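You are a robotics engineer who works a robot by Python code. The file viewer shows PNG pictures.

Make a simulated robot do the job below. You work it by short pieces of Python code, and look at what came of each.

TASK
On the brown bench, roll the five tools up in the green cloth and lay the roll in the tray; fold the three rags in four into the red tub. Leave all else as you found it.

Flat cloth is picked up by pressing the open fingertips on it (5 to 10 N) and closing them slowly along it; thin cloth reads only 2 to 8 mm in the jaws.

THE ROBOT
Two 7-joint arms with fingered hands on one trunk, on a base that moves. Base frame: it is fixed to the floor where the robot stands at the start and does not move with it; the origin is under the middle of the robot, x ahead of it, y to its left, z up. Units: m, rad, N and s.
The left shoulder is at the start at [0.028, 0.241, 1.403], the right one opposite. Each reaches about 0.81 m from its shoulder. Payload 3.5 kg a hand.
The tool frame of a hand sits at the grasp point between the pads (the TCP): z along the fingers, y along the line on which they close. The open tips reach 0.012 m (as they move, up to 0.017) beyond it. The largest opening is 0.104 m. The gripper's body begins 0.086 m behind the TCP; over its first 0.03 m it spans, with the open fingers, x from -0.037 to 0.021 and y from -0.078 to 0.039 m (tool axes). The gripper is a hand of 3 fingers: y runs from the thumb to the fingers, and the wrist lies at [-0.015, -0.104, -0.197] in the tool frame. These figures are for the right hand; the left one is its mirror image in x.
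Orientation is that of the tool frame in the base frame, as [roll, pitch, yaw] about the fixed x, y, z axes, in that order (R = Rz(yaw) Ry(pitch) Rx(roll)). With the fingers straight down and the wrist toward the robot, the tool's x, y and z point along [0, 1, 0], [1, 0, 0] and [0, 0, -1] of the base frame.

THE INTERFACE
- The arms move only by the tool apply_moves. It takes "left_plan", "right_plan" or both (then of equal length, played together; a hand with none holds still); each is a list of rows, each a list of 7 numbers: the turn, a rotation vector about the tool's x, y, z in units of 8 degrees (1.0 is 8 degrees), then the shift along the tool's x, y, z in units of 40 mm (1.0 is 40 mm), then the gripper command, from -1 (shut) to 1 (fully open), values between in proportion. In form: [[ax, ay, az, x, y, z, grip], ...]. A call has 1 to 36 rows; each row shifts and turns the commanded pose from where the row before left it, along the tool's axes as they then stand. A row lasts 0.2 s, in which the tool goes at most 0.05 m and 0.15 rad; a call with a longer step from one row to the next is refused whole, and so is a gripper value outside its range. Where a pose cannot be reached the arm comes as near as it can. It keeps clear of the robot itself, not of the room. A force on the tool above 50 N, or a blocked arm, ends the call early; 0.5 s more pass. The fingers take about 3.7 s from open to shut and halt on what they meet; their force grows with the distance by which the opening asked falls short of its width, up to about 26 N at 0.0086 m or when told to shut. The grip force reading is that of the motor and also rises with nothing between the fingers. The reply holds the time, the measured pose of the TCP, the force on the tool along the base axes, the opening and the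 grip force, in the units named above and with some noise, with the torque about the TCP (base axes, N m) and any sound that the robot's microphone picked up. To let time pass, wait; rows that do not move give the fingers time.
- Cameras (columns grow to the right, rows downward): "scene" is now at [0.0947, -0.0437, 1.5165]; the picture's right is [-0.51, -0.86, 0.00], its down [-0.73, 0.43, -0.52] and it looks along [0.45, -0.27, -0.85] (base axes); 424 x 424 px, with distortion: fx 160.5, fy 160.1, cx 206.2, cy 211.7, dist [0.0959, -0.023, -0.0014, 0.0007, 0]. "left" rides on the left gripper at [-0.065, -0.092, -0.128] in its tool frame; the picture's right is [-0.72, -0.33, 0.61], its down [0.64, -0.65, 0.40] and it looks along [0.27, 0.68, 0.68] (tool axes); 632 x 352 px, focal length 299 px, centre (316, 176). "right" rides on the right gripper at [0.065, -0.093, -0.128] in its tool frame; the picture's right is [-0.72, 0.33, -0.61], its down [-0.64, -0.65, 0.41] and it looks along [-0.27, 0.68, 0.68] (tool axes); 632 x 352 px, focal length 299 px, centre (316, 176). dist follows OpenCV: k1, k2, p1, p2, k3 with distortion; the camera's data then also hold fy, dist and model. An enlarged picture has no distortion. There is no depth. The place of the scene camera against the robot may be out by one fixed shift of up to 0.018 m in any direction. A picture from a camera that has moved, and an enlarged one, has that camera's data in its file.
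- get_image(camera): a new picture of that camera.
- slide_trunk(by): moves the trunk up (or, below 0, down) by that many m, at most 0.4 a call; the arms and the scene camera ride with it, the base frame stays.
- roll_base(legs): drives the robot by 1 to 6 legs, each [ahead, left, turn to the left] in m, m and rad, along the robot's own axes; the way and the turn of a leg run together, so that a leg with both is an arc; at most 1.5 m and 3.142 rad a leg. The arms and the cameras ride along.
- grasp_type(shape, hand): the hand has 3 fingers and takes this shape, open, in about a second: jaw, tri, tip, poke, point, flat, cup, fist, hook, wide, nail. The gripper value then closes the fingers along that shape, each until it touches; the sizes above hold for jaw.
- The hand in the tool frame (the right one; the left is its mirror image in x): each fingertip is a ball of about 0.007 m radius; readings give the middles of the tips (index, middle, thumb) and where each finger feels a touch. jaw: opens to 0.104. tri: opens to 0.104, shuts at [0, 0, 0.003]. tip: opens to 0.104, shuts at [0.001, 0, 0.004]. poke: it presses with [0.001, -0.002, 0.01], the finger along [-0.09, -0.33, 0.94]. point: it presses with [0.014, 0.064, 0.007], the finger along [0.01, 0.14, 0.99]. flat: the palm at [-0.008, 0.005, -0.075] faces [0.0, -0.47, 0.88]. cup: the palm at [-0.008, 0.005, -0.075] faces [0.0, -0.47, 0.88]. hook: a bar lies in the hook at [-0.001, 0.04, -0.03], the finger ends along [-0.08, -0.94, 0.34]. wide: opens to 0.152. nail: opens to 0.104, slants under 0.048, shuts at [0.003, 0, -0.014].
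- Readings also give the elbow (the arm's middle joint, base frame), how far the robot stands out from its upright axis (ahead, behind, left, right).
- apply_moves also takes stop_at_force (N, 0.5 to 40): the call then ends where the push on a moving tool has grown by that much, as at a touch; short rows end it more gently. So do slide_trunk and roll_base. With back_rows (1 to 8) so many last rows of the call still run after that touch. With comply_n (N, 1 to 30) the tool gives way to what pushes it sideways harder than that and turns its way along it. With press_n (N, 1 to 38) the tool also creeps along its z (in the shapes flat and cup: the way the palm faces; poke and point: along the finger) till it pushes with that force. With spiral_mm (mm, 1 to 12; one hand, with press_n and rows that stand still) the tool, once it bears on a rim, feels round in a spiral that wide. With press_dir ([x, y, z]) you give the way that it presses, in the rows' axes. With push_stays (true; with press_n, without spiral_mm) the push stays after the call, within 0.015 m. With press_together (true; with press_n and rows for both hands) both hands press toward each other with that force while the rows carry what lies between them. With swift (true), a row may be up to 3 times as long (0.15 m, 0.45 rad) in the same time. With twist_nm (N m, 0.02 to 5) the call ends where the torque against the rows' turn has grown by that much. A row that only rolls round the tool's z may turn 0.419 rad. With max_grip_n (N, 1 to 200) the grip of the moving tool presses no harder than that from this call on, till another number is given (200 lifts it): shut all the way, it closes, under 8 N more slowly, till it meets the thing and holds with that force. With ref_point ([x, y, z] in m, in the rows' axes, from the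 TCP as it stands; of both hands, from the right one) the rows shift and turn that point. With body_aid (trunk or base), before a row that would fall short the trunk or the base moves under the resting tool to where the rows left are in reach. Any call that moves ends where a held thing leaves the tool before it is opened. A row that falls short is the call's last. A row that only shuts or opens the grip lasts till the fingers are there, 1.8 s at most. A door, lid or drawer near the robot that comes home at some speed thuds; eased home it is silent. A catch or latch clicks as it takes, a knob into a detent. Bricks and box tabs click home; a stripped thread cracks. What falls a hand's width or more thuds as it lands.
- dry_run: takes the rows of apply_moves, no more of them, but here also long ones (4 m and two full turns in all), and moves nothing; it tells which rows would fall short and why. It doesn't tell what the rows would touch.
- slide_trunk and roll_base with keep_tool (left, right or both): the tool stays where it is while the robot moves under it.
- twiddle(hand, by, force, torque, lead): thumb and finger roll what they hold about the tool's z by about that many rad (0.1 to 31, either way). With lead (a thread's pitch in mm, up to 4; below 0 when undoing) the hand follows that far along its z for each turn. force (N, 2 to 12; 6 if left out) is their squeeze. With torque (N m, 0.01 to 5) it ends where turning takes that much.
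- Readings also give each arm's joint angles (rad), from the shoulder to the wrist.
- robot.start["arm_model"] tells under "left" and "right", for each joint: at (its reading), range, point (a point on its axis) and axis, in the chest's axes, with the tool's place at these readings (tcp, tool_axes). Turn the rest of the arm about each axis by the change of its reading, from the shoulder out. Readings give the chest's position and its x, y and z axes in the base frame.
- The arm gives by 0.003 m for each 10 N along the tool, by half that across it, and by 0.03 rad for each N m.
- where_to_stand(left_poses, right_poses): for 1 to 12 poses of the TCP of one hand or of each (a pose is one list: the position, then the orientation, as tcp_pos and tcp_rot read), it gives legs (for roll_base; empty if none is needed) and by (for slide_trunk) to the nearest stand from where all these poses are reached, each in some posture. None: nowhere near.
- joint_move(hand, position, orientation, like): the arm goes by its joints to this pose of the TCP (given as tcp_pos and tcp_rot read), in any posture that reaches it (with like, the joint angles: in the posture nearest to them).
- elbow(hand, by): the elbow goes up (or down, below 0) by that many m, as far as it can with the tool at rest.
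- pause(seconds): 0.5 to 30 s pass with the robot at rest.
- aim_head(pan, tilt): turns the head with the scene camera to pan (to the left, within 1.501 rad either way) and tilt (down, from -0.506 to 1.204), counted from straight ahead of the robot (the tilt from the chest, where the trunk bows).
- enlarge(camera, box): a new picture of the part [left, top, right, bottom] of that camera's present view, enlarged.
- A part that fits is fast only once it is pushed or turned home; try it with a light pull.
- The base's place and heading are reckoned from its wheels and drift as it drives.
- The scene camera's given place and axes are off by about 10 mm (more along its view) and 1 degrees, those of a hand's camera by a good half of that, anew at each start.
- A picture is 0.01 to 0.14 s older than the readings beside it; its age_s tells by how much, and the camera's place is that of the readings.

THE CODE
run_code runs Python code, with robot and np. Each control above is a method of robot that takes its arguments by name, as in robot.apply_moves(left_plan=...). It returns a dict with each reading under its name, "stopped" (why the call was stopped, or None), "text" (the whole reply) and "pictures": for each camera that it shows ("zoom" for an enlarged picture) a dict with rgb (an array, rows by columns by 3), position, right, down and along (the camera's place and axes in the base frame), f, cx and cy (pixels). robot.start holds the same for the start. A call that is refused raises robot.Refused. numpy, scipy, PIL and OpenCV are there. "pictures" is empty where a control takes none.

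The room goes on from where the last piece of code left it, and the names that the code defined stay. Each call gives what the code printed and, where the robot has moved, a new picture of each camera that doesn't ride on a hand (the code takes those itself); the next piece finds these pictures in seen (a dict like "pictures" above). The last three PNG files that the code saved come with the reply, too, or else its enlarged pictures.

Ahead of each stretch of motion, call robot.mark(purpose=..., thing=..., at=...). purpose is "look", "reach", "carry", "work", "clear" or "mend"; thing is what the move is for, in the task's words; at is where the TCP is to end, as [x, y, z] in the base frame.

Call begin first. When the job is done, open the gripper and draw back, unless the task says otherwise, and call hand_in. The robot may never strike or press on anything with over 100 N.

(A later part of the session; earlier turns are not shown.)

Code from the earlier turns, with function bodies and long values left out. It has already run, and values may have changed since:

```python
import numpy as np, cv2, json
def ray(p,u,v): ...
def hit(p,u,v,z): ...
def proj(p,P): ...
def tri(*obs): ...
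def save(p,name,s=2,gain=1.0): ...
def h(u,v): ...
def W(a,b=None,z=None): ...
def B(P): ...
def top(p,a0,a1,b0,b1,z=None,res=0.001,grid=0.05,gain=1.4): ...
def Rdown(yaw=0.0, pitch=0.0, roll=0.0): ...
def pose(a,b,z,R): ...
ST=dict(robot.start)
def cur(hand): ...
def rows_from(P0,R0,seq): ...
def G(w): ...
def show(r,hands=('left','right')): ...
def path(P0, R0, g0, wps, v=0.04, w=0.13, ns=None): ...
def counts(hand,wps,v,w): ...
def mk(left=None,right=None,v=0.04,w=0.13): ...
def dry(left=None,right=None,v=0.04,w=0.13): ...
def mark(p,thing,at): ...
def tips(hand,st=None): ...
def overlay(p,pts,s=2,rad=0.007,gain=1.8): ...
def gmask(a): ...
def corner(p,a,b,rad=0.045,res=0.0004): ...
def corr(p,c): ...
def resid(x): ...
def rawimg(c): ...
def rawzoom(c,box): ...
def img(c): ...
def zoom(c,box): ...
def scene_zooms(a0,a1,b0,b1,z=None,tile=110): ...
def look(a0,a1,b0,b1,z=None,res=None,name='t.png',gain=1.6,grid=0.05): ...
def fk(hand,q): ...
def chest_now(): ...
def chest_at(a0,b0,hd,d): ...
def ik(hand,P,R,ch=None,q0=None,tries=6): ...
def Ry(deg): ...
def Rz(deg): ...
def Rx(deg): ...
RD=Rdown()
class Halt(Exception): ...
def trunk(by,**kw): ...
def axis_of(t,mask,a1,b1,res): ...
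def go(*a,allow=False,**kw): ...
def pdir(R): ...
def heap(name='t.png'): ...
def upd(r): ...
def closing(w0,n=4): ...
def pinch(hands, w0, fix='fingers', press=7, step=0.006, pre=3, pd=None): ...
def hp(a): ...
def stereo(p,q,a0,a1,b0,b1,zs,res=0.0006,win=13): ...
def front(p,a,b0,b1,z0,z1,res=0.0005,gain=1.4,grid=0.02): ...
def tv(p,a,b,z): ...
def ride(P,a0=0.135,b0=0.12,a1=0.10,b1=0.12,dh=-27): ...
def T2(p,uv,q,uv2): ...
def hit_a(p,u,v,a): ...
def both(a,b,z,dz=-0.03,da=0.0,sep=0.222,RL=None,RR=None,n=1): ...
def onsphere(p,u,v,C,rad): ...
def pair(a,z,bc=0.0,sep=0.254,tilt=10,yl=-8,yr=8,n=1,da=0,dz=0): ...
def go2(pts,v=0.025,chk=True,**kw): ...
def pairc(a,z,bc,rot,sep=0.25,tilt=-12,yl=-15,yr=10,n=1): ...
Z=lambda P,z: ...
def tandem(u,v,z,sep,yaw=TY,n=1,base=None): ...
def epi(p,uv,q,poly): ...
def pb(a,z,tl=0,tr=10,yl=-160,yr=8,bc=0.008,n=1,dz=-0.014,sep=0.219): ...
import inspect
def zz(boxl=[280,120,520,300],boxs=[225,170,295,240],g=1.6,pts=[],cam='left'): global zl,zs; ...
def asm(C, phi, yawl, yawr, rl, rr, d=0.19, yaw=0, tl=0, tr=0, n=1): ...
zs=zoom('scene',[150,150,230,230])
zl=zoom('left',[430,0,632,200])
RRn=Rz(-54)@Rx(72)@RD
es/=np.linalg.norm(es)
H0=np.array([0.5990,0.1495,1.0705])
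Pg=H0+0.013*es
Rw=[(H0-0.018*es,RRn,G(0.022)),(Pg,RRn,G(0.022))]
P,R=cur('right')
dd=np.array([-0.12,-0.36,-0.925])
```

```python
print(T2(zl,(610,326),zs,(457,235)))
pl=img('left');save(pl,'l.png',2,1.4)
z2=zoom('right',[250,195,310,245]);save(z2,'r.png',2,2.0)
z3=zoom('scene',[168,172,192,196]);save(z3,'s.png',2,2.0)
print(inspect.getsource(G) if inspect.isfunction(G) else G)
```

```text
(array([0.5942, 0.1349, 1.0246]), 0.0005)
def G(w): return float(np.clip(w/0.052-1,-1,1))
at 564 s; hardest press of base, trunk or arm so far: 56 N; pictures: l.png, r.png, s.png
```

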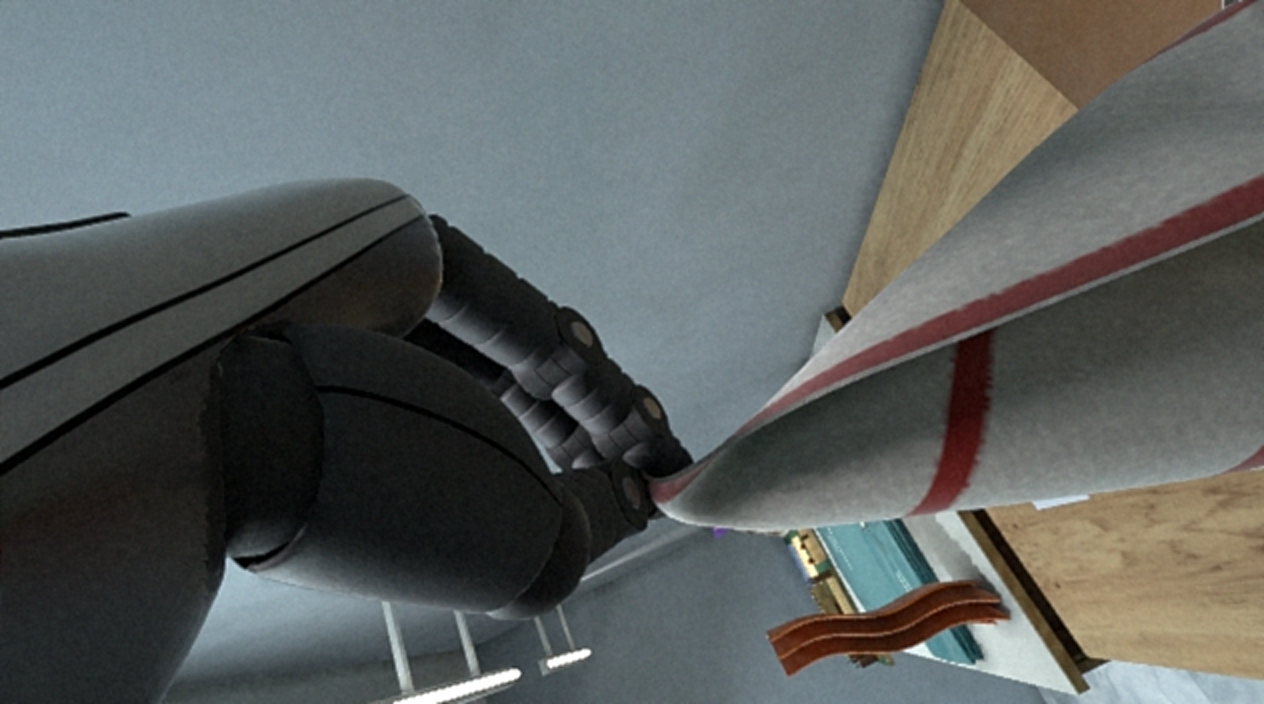

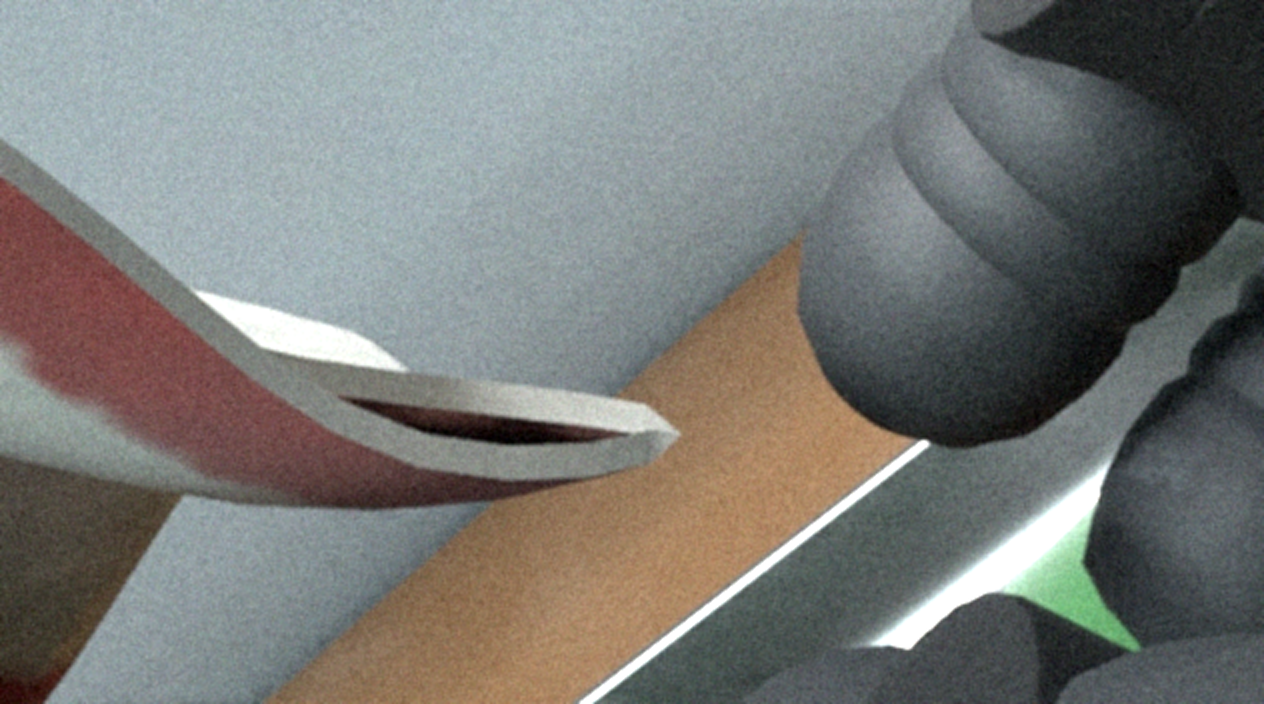

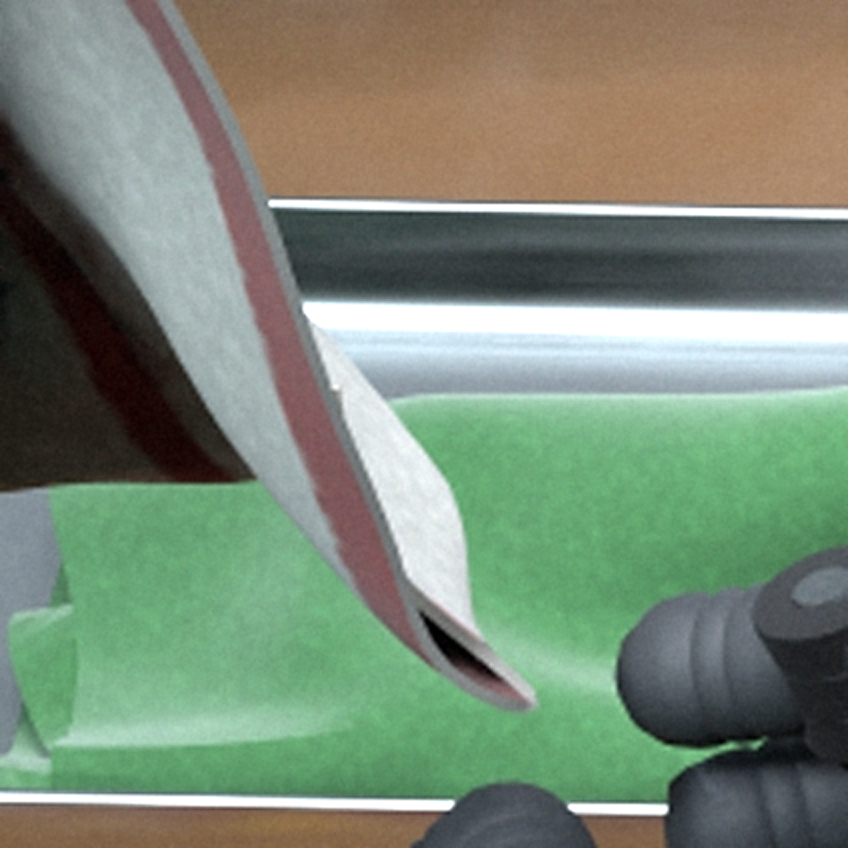

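```python
P,R=cur('right')
Pg2=np.array([0.6125,0.1545,1.0645])
mark('mend','striped rag, wipe the turned-up corner out',Pg2)
go(None,[(P-0.005*RRn[:,1]+[0.002,0.002,0.004],RRn,G(0.024),2),(Pg2,RRn,G(0.022))],v=0.016)
go(None,[(None,None,-1,2)],max_grip_n=3,allow=True)
print(ST['right_fingertips'])
zz([240,170,380,300],[150,150,230,230],g=1.8,cam='right')
```

```text
right P [0.6122 0.1542 1.0643] z [ 0.77  0.56 -0.31] y [ 0.59 -0.81  0.  ] w 0.0228 gf 0.1 F [-0.6  2.4 -0.5] elb [ 0.305 -0.112  0.994]
t 566.1 chest [0.1343 0.1163 1.2406]
right P [0.6122 0.1542 1.0646] z [ 0.77  0.56 -0.31] y [ 0.59 -0.81  0.  ] w 0.0 gf 3.5 F [-1.   2.3 -0.1] elb [ 0.305 -0.112  0.994]
t 568.3 chest [0.1343 0.1164 1.2407]
[[0.0056, 0.0033, 0.0052], [-0.0112, 0.0016, 0.0047], [0.0005, -0.0082, 0.0054]]
at 569 s; hardest press of base, trunk or arm so far: 56 N; pictures: scene, l.png, s.png
```

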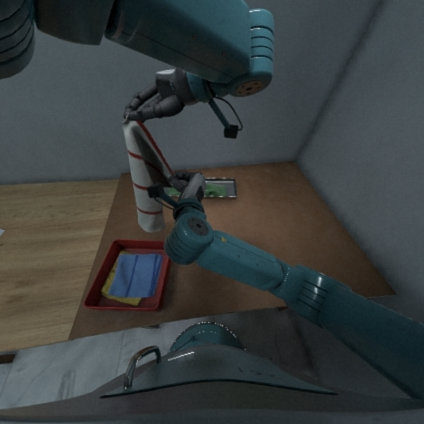

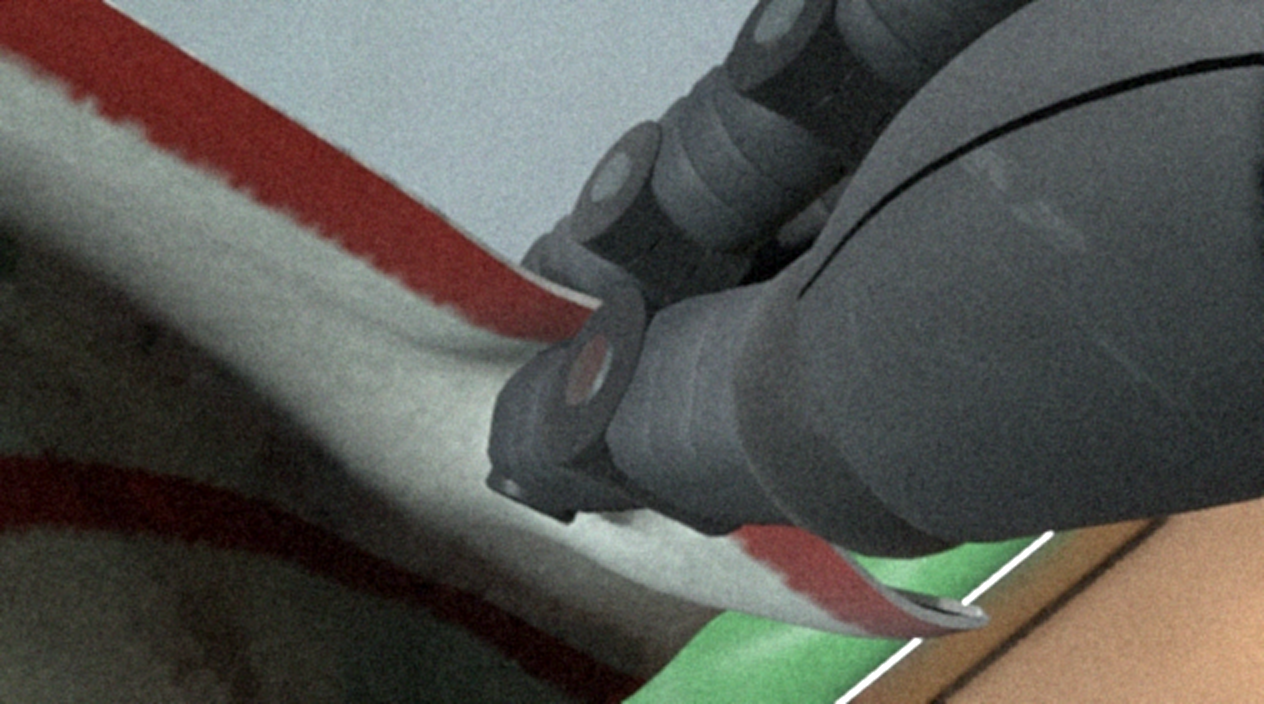

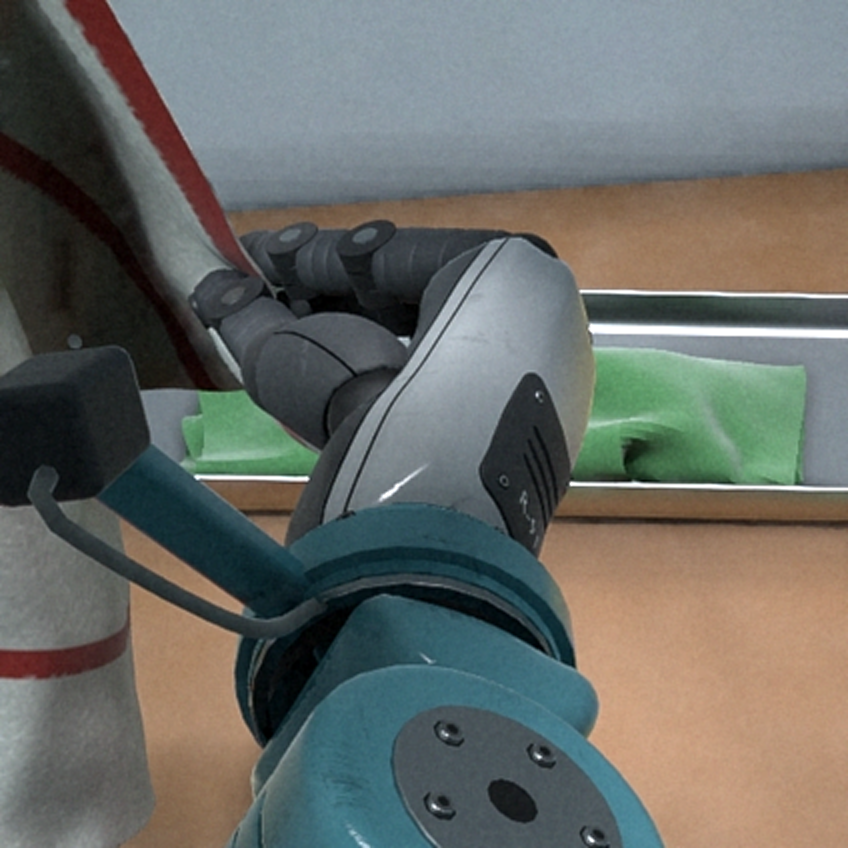

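```python
P,R=cur('right')
dd=np.array([-0.10,-0.37,-0.923])
r=go(None,[(P+0.036*dd,RRn,None)],v=0.006,stop_at_force=8,allow=True)
print(ST['right_fingertips'],[ (k,ST[k]) for k in ST if 'force' in k])
zz([240,170,380,300],[145,155,225,235],g=1.8,cam='right')
```

```text
NOTE ["stopped in row 4 (right hand): the force on the tool changed by as much as was asked; the commanded pose now lies on the row's line, as far along as the tool got"]
STOPPED stopped in row 4 (right hand): the force on the tool changed by as much as was asked; the commanded pose now lies on the row's line, as far along as the tool got
right P [0.6118 0.1513 1.0574] z [ 0.77  0.56 -0.31] y [ 0.59 -0.81  0.  ] w 0.0 gf 2.8 F [-1.3  3.1  1.8] elb [ 0.3   -0.115  0.99 ]
t 572.6 chest [0.1343 0.1164 1.2407]
[[0.0056, 0.0033, 0.0052], [-0.0111, 0.0005, 0.0041], [0.0015, -0.0091, 0.005]] [('left_ft_force', [-0.5, -2.8, -1.1]), ('left_grasp_force', 25.8), ('right_ft_force', [0.1, 3.3, 1.8]), ('right_grasp_force', 2.8), ('left_mean force', [-0.14, -1.72, 1.05]), ('right_mean force', [0.12, 2.64, -0.4])]
at 573 s; hardest press of base, trunk or arm so far: 56 N; pictures: scene, l.png, s.png
```

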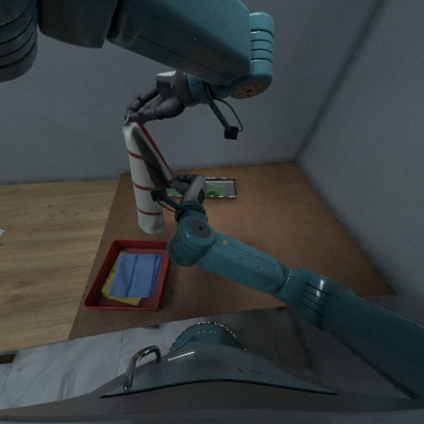

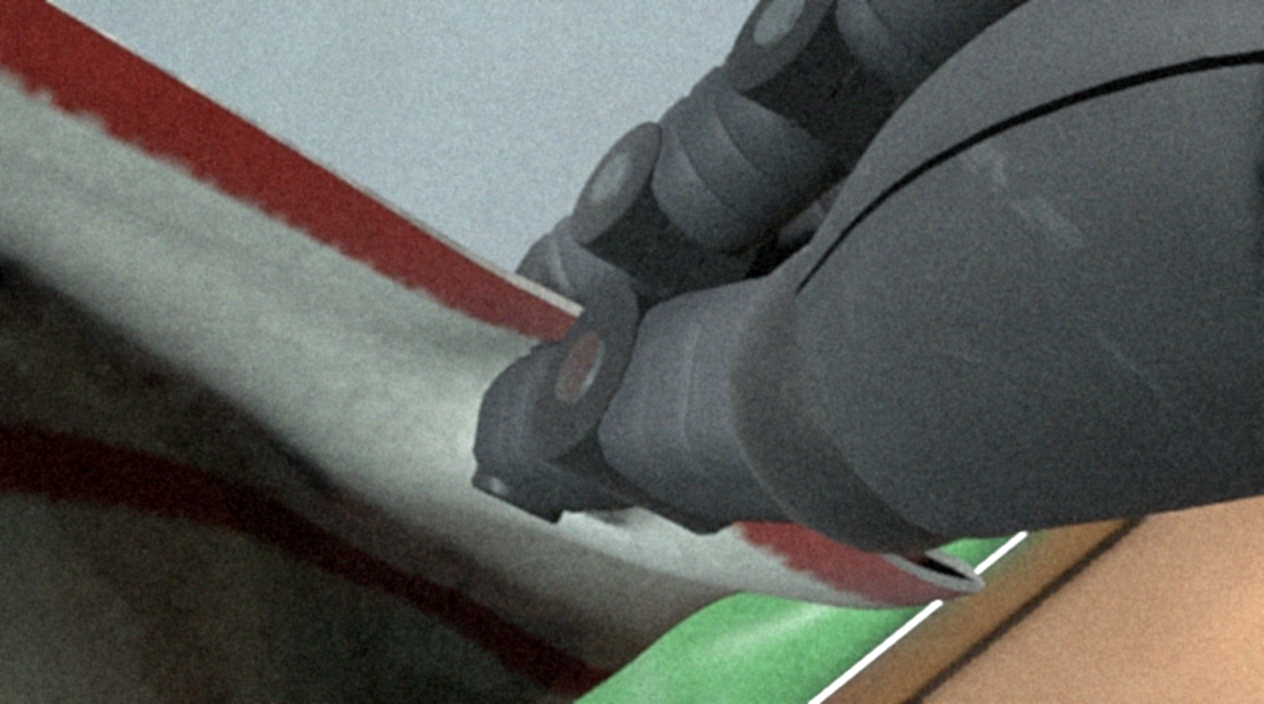

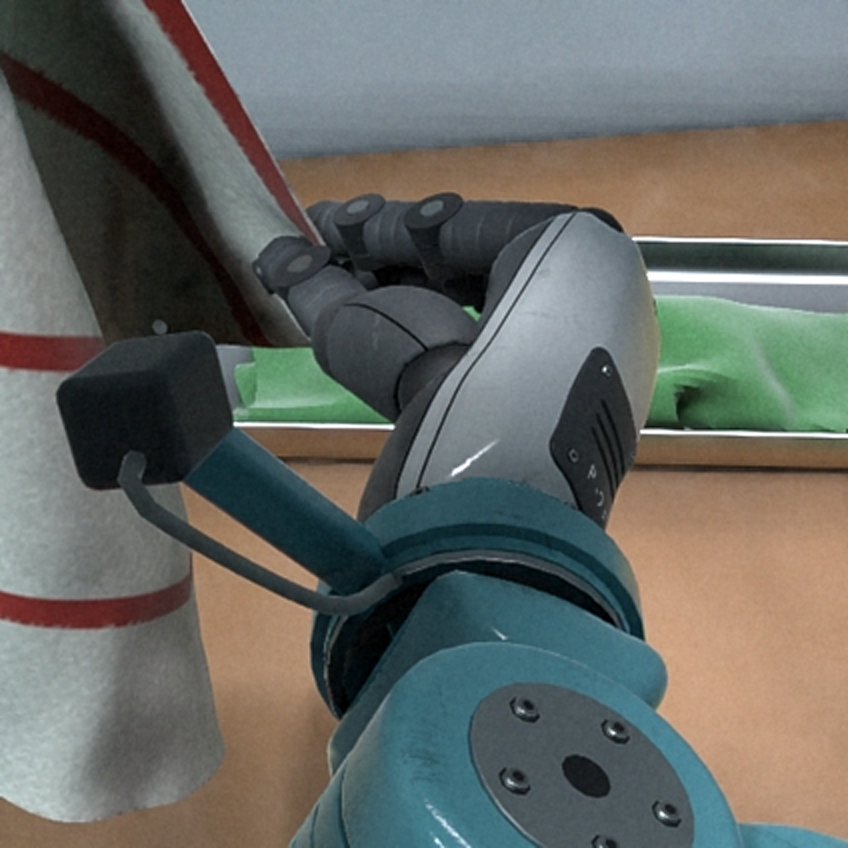

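```python
P,R=cur('right')
r=go(None,[(None,None,-1,2),(P+0.030*dd,RRn,-1)],v=0.005,stop_at_force=8,max_grip_n=1,allow=True)
print(ST['right_fingertips'],[ (k,ST[k]) for k in ST if 'force' in k])
zz([240,170,380,300],[145,155,225,235],g=1.8,cam='right')
```

```text
NOTE ["stopped in row 6 (right hand): the force on the tool changed by as much as was asked; the commanded pose now lies on the row's line, as far along as the tool got"]
STOPPED stopped in row 6 (right hand): the force on the tool changed by as much as was asked; the commanded pose now lies on the row's line, as far along as the tool got
right P [0.6107 0.1481 1.0506] z [ 0.77  0.56 -0.3 ] y [ 0.59 -0.81 -0.  ] w 0.0 gf 1.2 F [-0.6  4.   2.8] elb [ 0.294 -0.118  0.986]
t 577.2 chest [0.1344 0.1162 1.2407]
[[0.0056, 0.0045, 0.0046], [-0.0111, 0.0005, 0.0041], [0.0043, -0.0087, 0.0052]] [('left_ft_force', [-0.6, -3.2, -1.7]), ('left_grasp_force', 25.8), ('right_ft_force', [1.1, 3.9, 2.8]), ('right_grasp_force', 1.2), ('left_mean force', [-0.14, -1.72, 1.05]), ('right_mean force', [0.12, 2.64, -0.4])]
at 578 s; hardest press of base, trunk or arm so far: 56 N; pictures: scene, l.png, s.png
```

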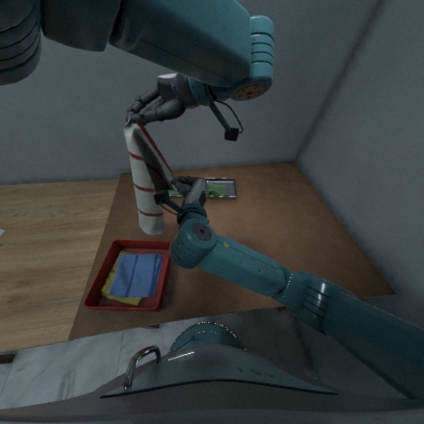

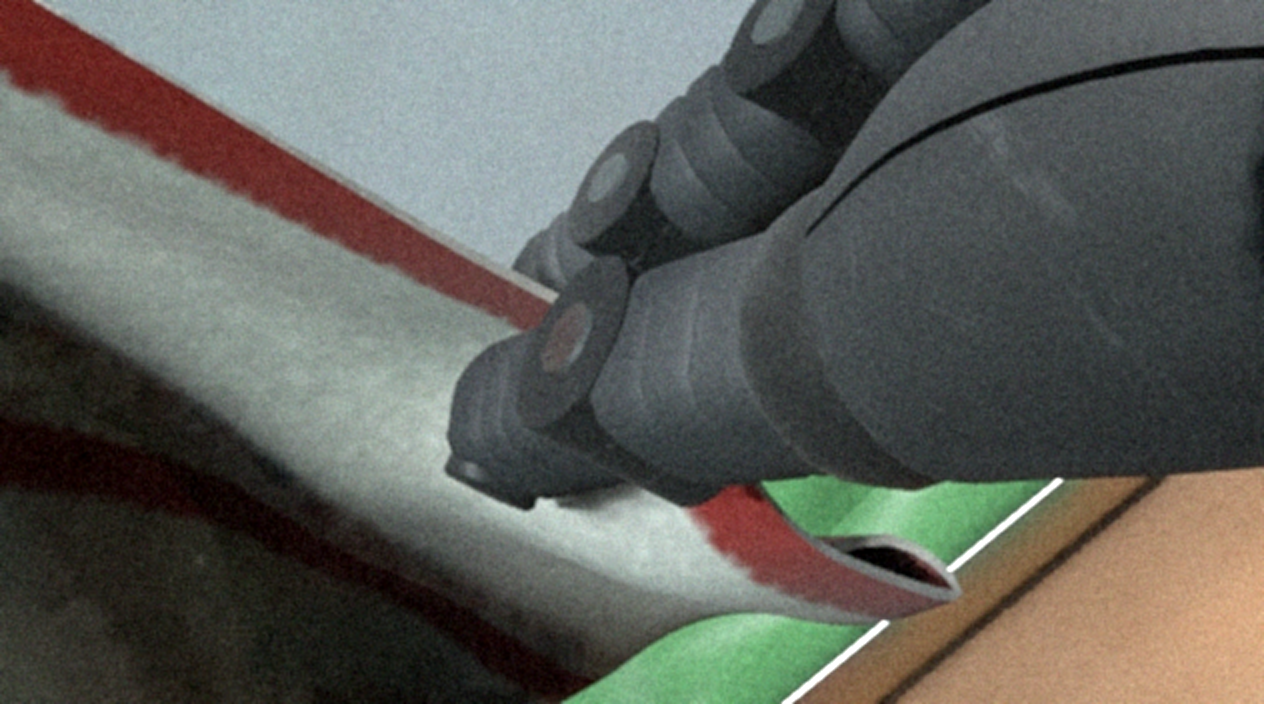

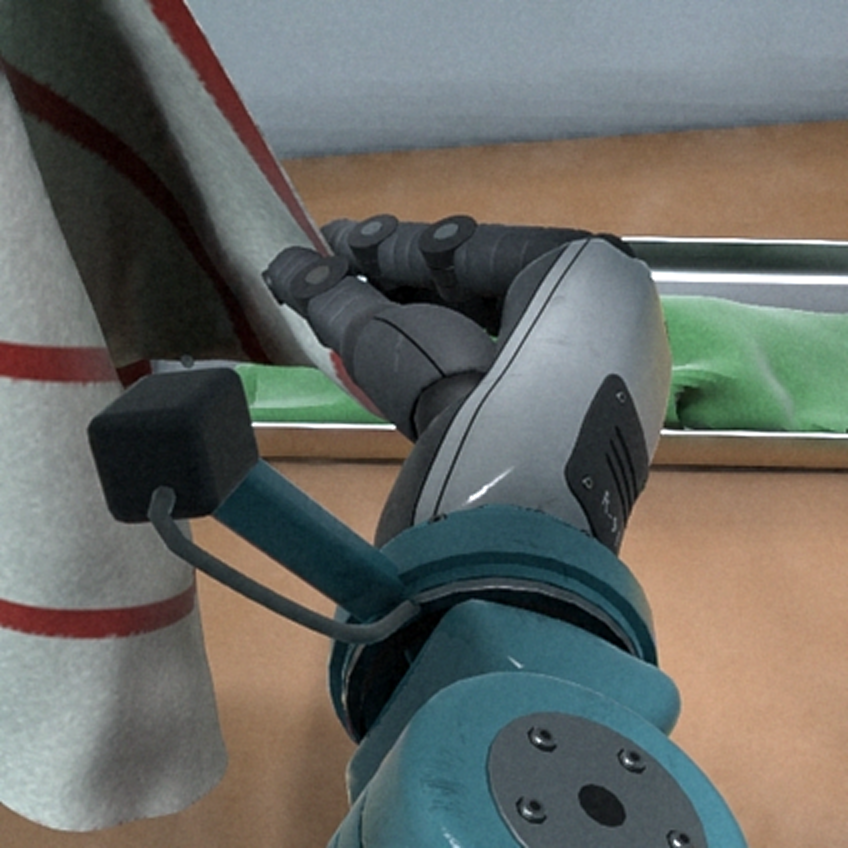

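```python
print(ST['left_fingertips'],ST['left_opening'] if 'left_opening' in ST else '')
za=zoom('scene',[110,100,150,140])
P,R=cur('right')
r=go(None,[(P+0.020*dd,RRn,-1)],v=0.003,stop_at_force=10,allow=True)
print(ST['right_fingertips'],ST['left_fingertips'],[ (k,ST[k]) for k in ST if 'ft_force' in k])
zb=zoom('scene',[110,100,150,140])
save(np.hstack([za['rgb'],zb['rgb']]),'r.png',1.5,1.8)
zz([240,170,380,300],[145,155,225,235],g=1.8,cam='right')
```

```text
[[-0.0052, 0.0006, 0.001], [0.01, 0.0102, 0.0048], [0.0058, 0.0051, -0.0031]] 
right P [0.6085 0.1431 1.0355] z [ 0.77  0.56 -0.3 ] y [ 0.59 -0.81  0.  ] w 0.0 gf 1.0 F [-0.3  5.3  9.1] elb [ 0.286 -0.124  0.981]
t 582.1 chest [0.1344 0.1164 1.2407]
[[0.0065, 0.0037, 0.0048], [-0.0114, -0.0006, 0.0032], [0.0041, -0.0085, 0.0047]] [[-0.0052, 0.0006, 0.001], [0.01, 0.0102, 0.0048], [0.0058, 0.0051, -0.0031]] [('left_ft_force', [-1.5, -4.7, -8.0]), ('right_ft_force', [1.9, 5.0, 9.1])]
at 584 s; hardest press of base, trunk or arm so far: 56 N; pictures: scene, r.png, l.png, s.png
```

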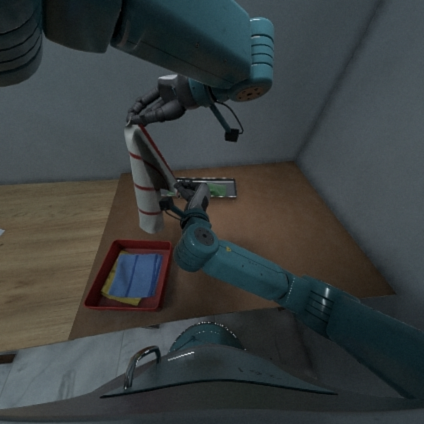

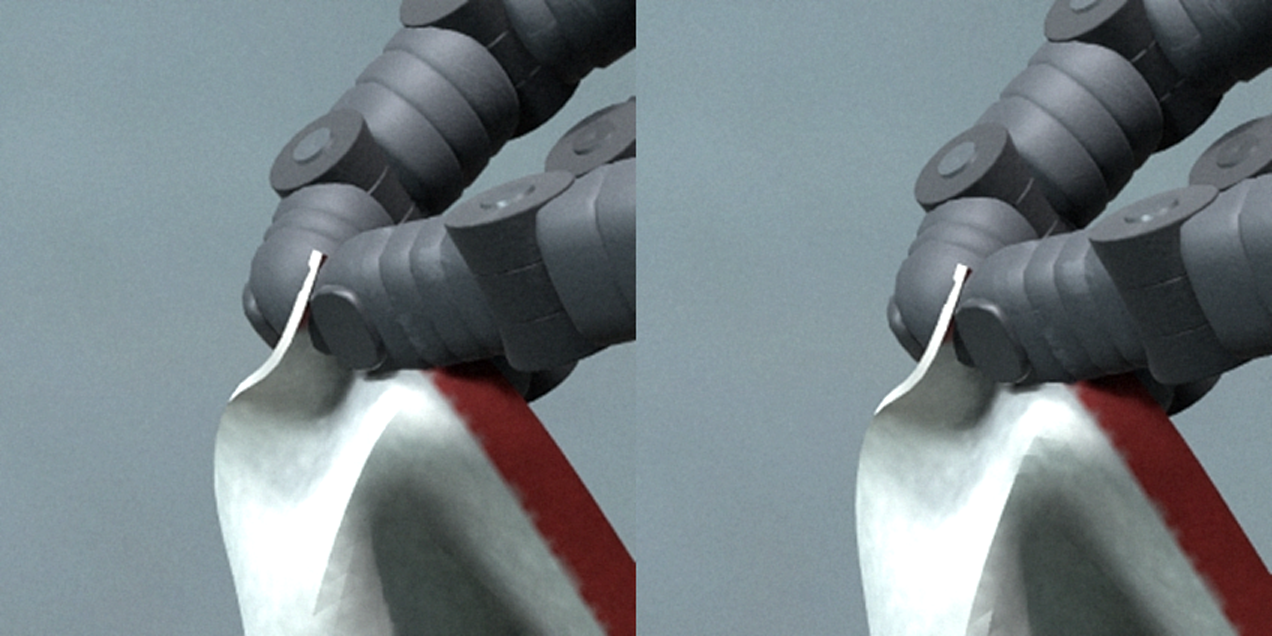

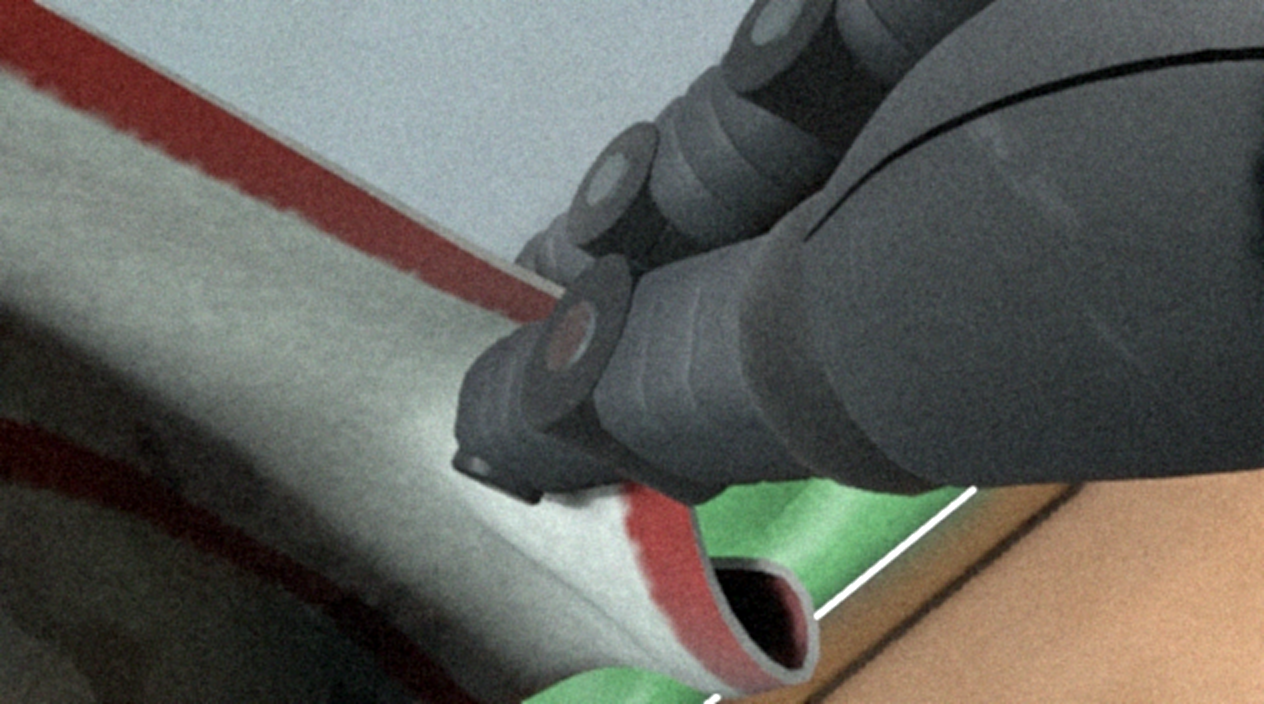

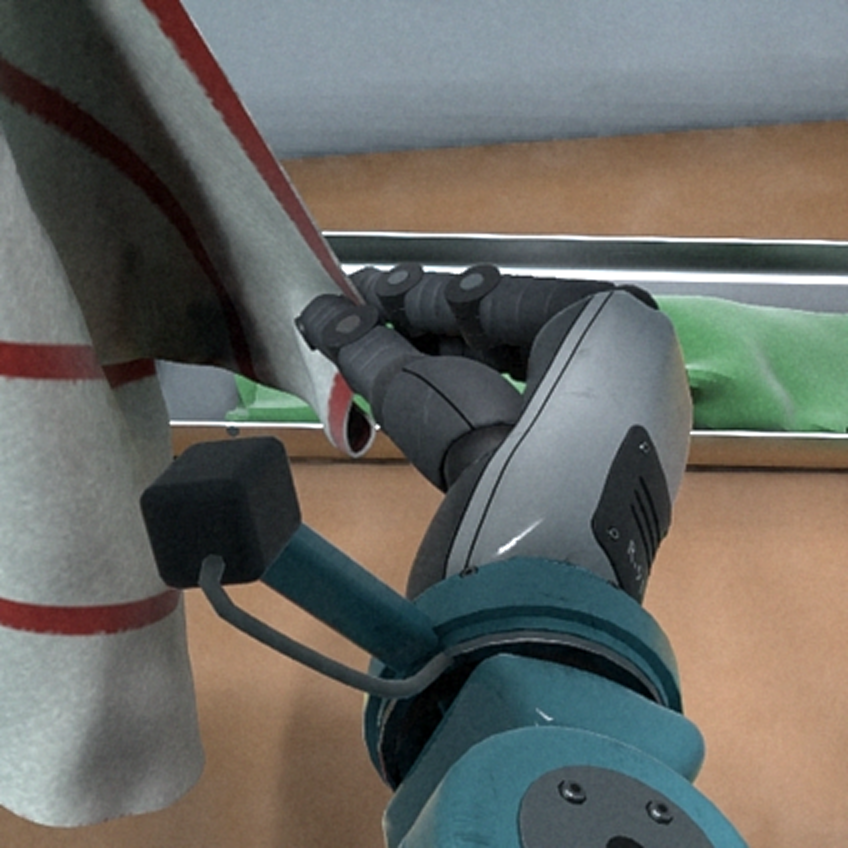

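```python
P,R=cur('right')
r=go(None,[(P-0.004*dd,RRn,G(0.022),3)],v=0.01,max_grip_n=200,allow=True)
print(ST['right_fingertips'],ST['left_fingertips'],[ (k,ST[k]) for k in ST if 'ft_force' in k])
zz([240,170,420,340],[145,155,225,235],g=1.8,cam='right')
```

```text
right P [0.609  0.1426 1.0341] z [ 0.77  0.56 -0.32] y [ 0.59 -0.81  0.  ] w 0.0213 gf 0.1 F [-1.1  2.8 -0.1] elb [ 0.287 -0.123  0.981]
t 586.9 chest [0.1344 0.1165 1.2407]
[[0.0062, 0.0179, 0.0032], [-0.0104, 0.018, 0.0041], [0.0003, -0.0194, 0.0026]] [[-0.0052, 0.0006, 0.001], [0.01, 0.0102, 0.0048], [0.0058, 0.0051, -0.0031]] [('left_ft_force', [-0.3, -2.0, 1.0]), ('right_ft_force', [0.1, 3.0, -0.1])]
at 587 s; hardest press of base, trunk or arm so far: 56 N; pictures: scene, l.png, s.png
```

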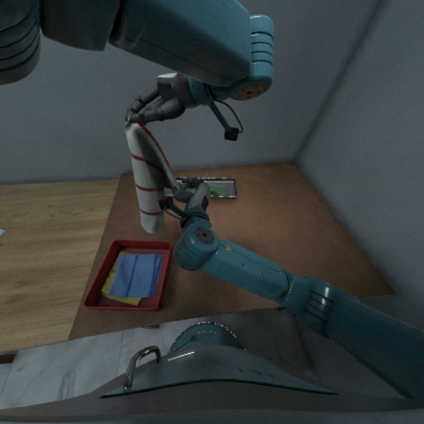

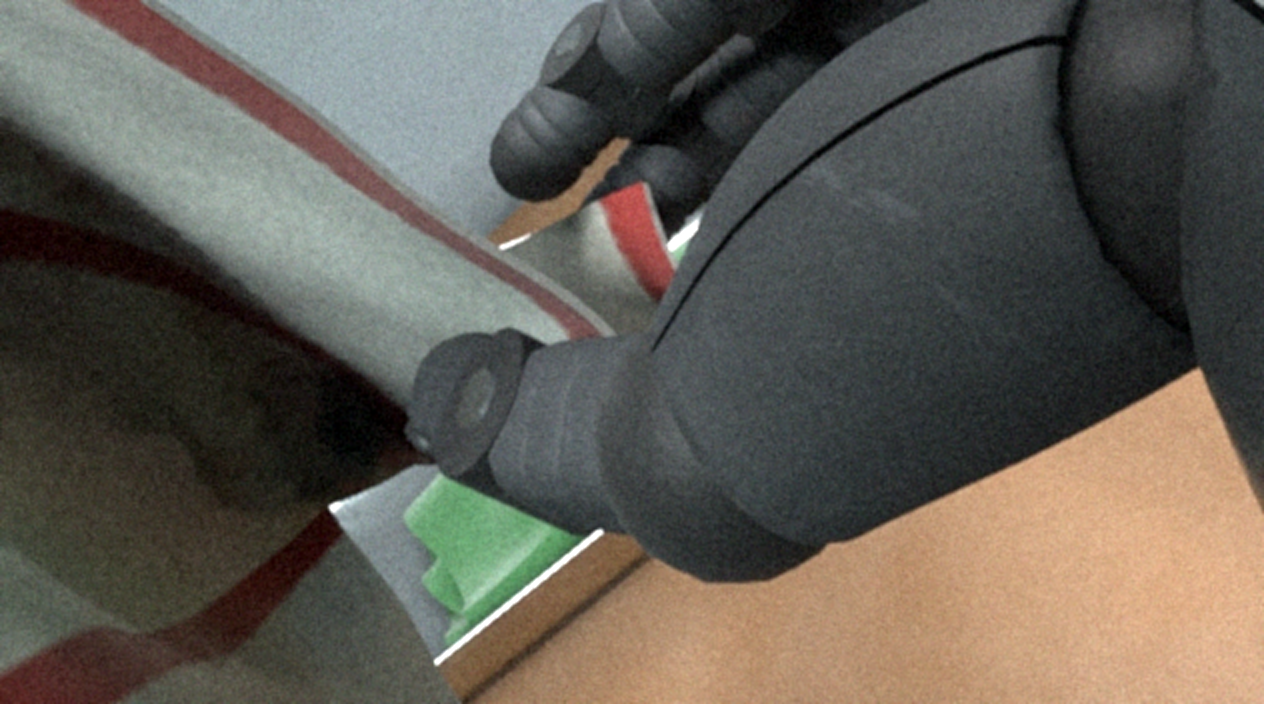

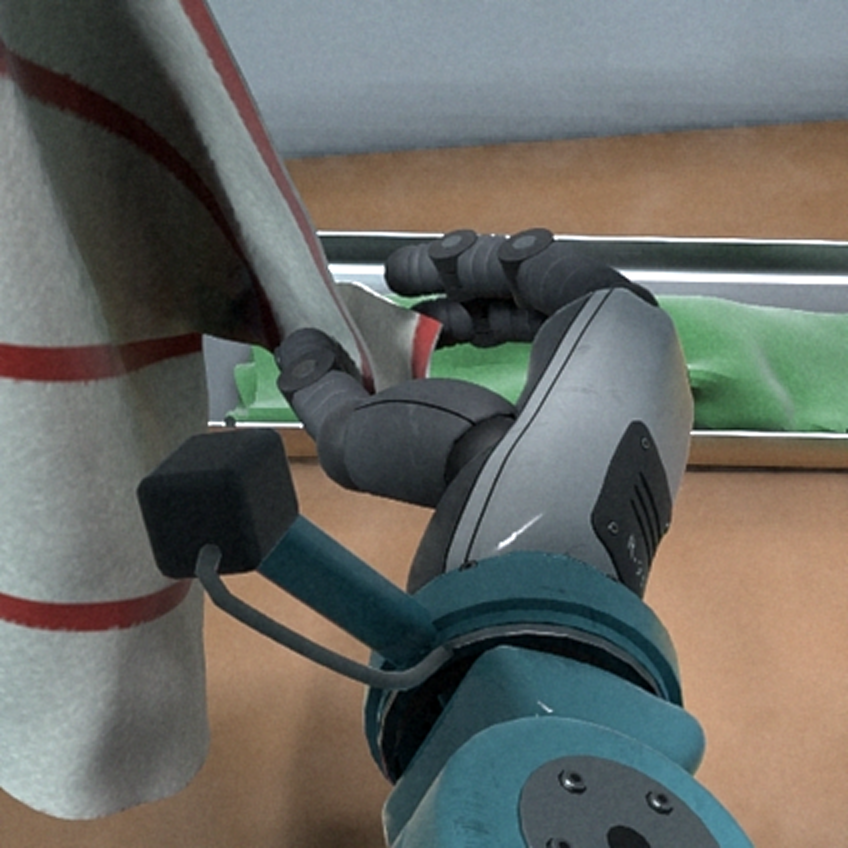

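```python
P,R=cur('right')
Pa=P-0.028*RRn[:,2]+0.006*RRn[:,1]+[0,0,-0.012]
Pb=np.array([0.590,0.125,0.992])-0.045*RRn[:,2]
mark('reach','striped rag, hem corner',[0.594,0.128,0.994])
Rw=[(Pa,RRn,G(0.026)),(Pb,RRn,G(0.022))]
print(Pa,Pb)
if dry(None,Rw,v=0.014):
    r=go(None,Rw,v=0.014,allow=True)
    zz([160,140,400,340],[145,165,225,245],g=1.8,cam='right')
```

```text
[0.591  0.1221 1.0308] [0.5554 0.0998 1.0059]
n 6 every row is in reach
NOTE ['stopped in row 6 (right hand): the held thing left the tool; the commanded pose is now the measured one']
STOPPED stopped in row 6 (right hand): the held thing left the tool; the commanded pose is now the measured one
right P [0.5616 0.1033 1.0111] z [ 0.77  0.56 -0.32] y [ 0.59 -0.81  0.  ] w 0.0205 gf 0.1 F [-0.1  2.9 -0.1] elb [ 0.247 -0.169  0.964]
t 589.2 chest [0.1342 0.1162 1.2406]
at 590 s; hardest press of base, trunk or arm so far: 56 N; pictures: scene, l.png, s.png
```

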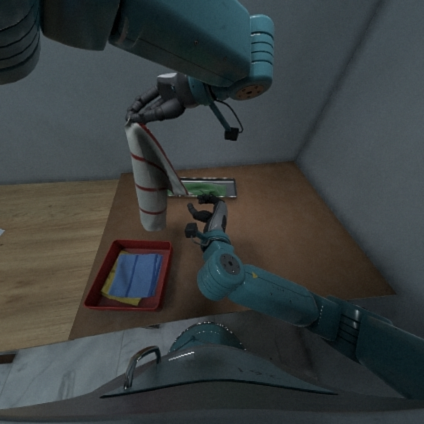

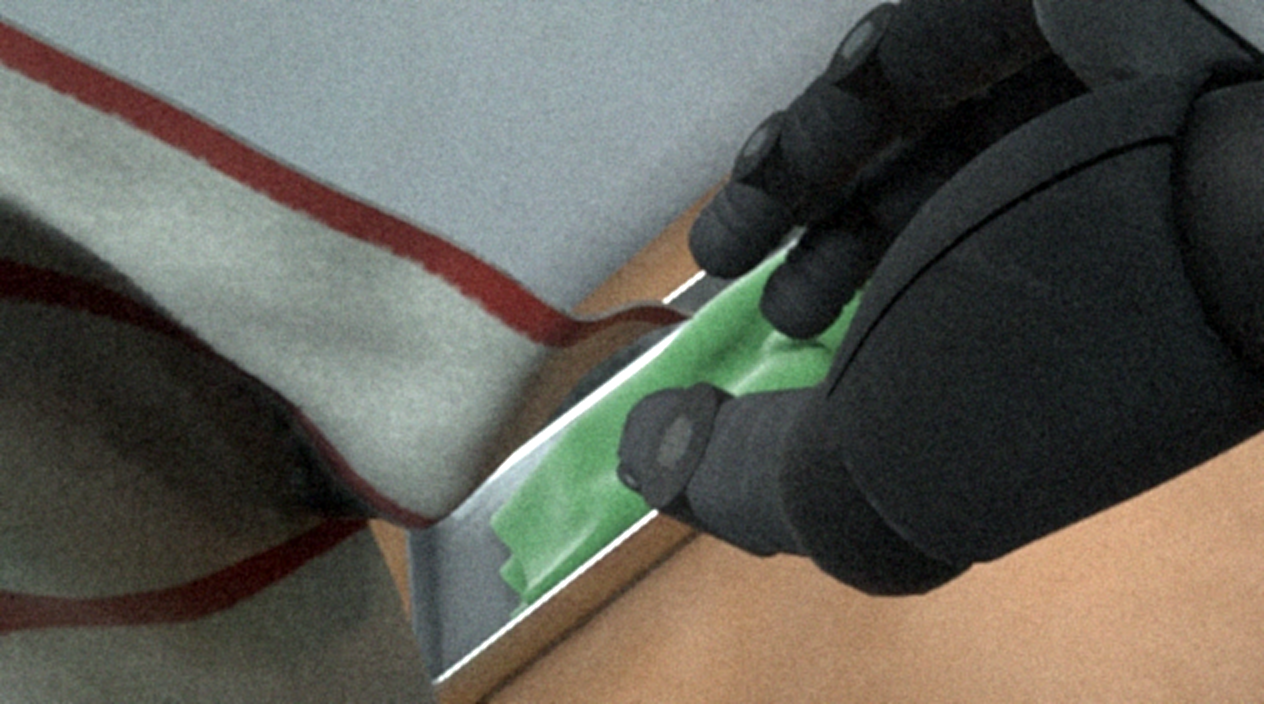

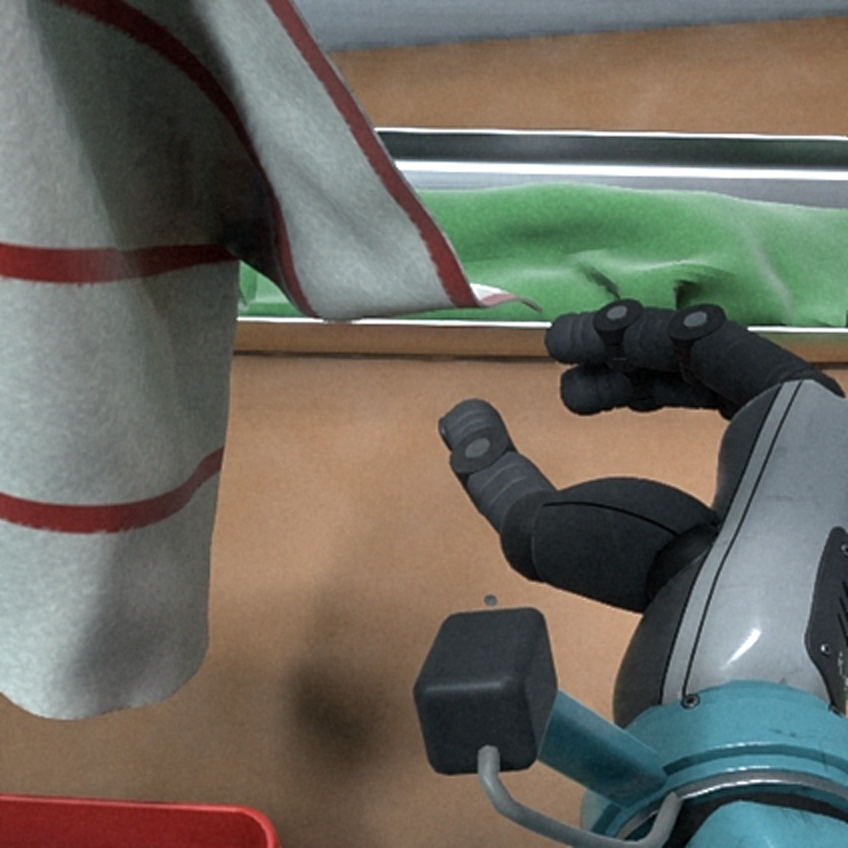

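```python
import time; time.sleep(1.5)
zr=zoom('right',[220,195,330,295]);zs=zoom('scene',[168,180,204,206])
save(zr,'r.png',2,2.0);save(zs,'s.png',2,2.0)
pl=img('left');save(pl,'l.png',2,1.4)
```

```text
at 592 s; hardest press of base, trunk or arm so far: 56 N; pictures: r.png, s.png, l.png
```

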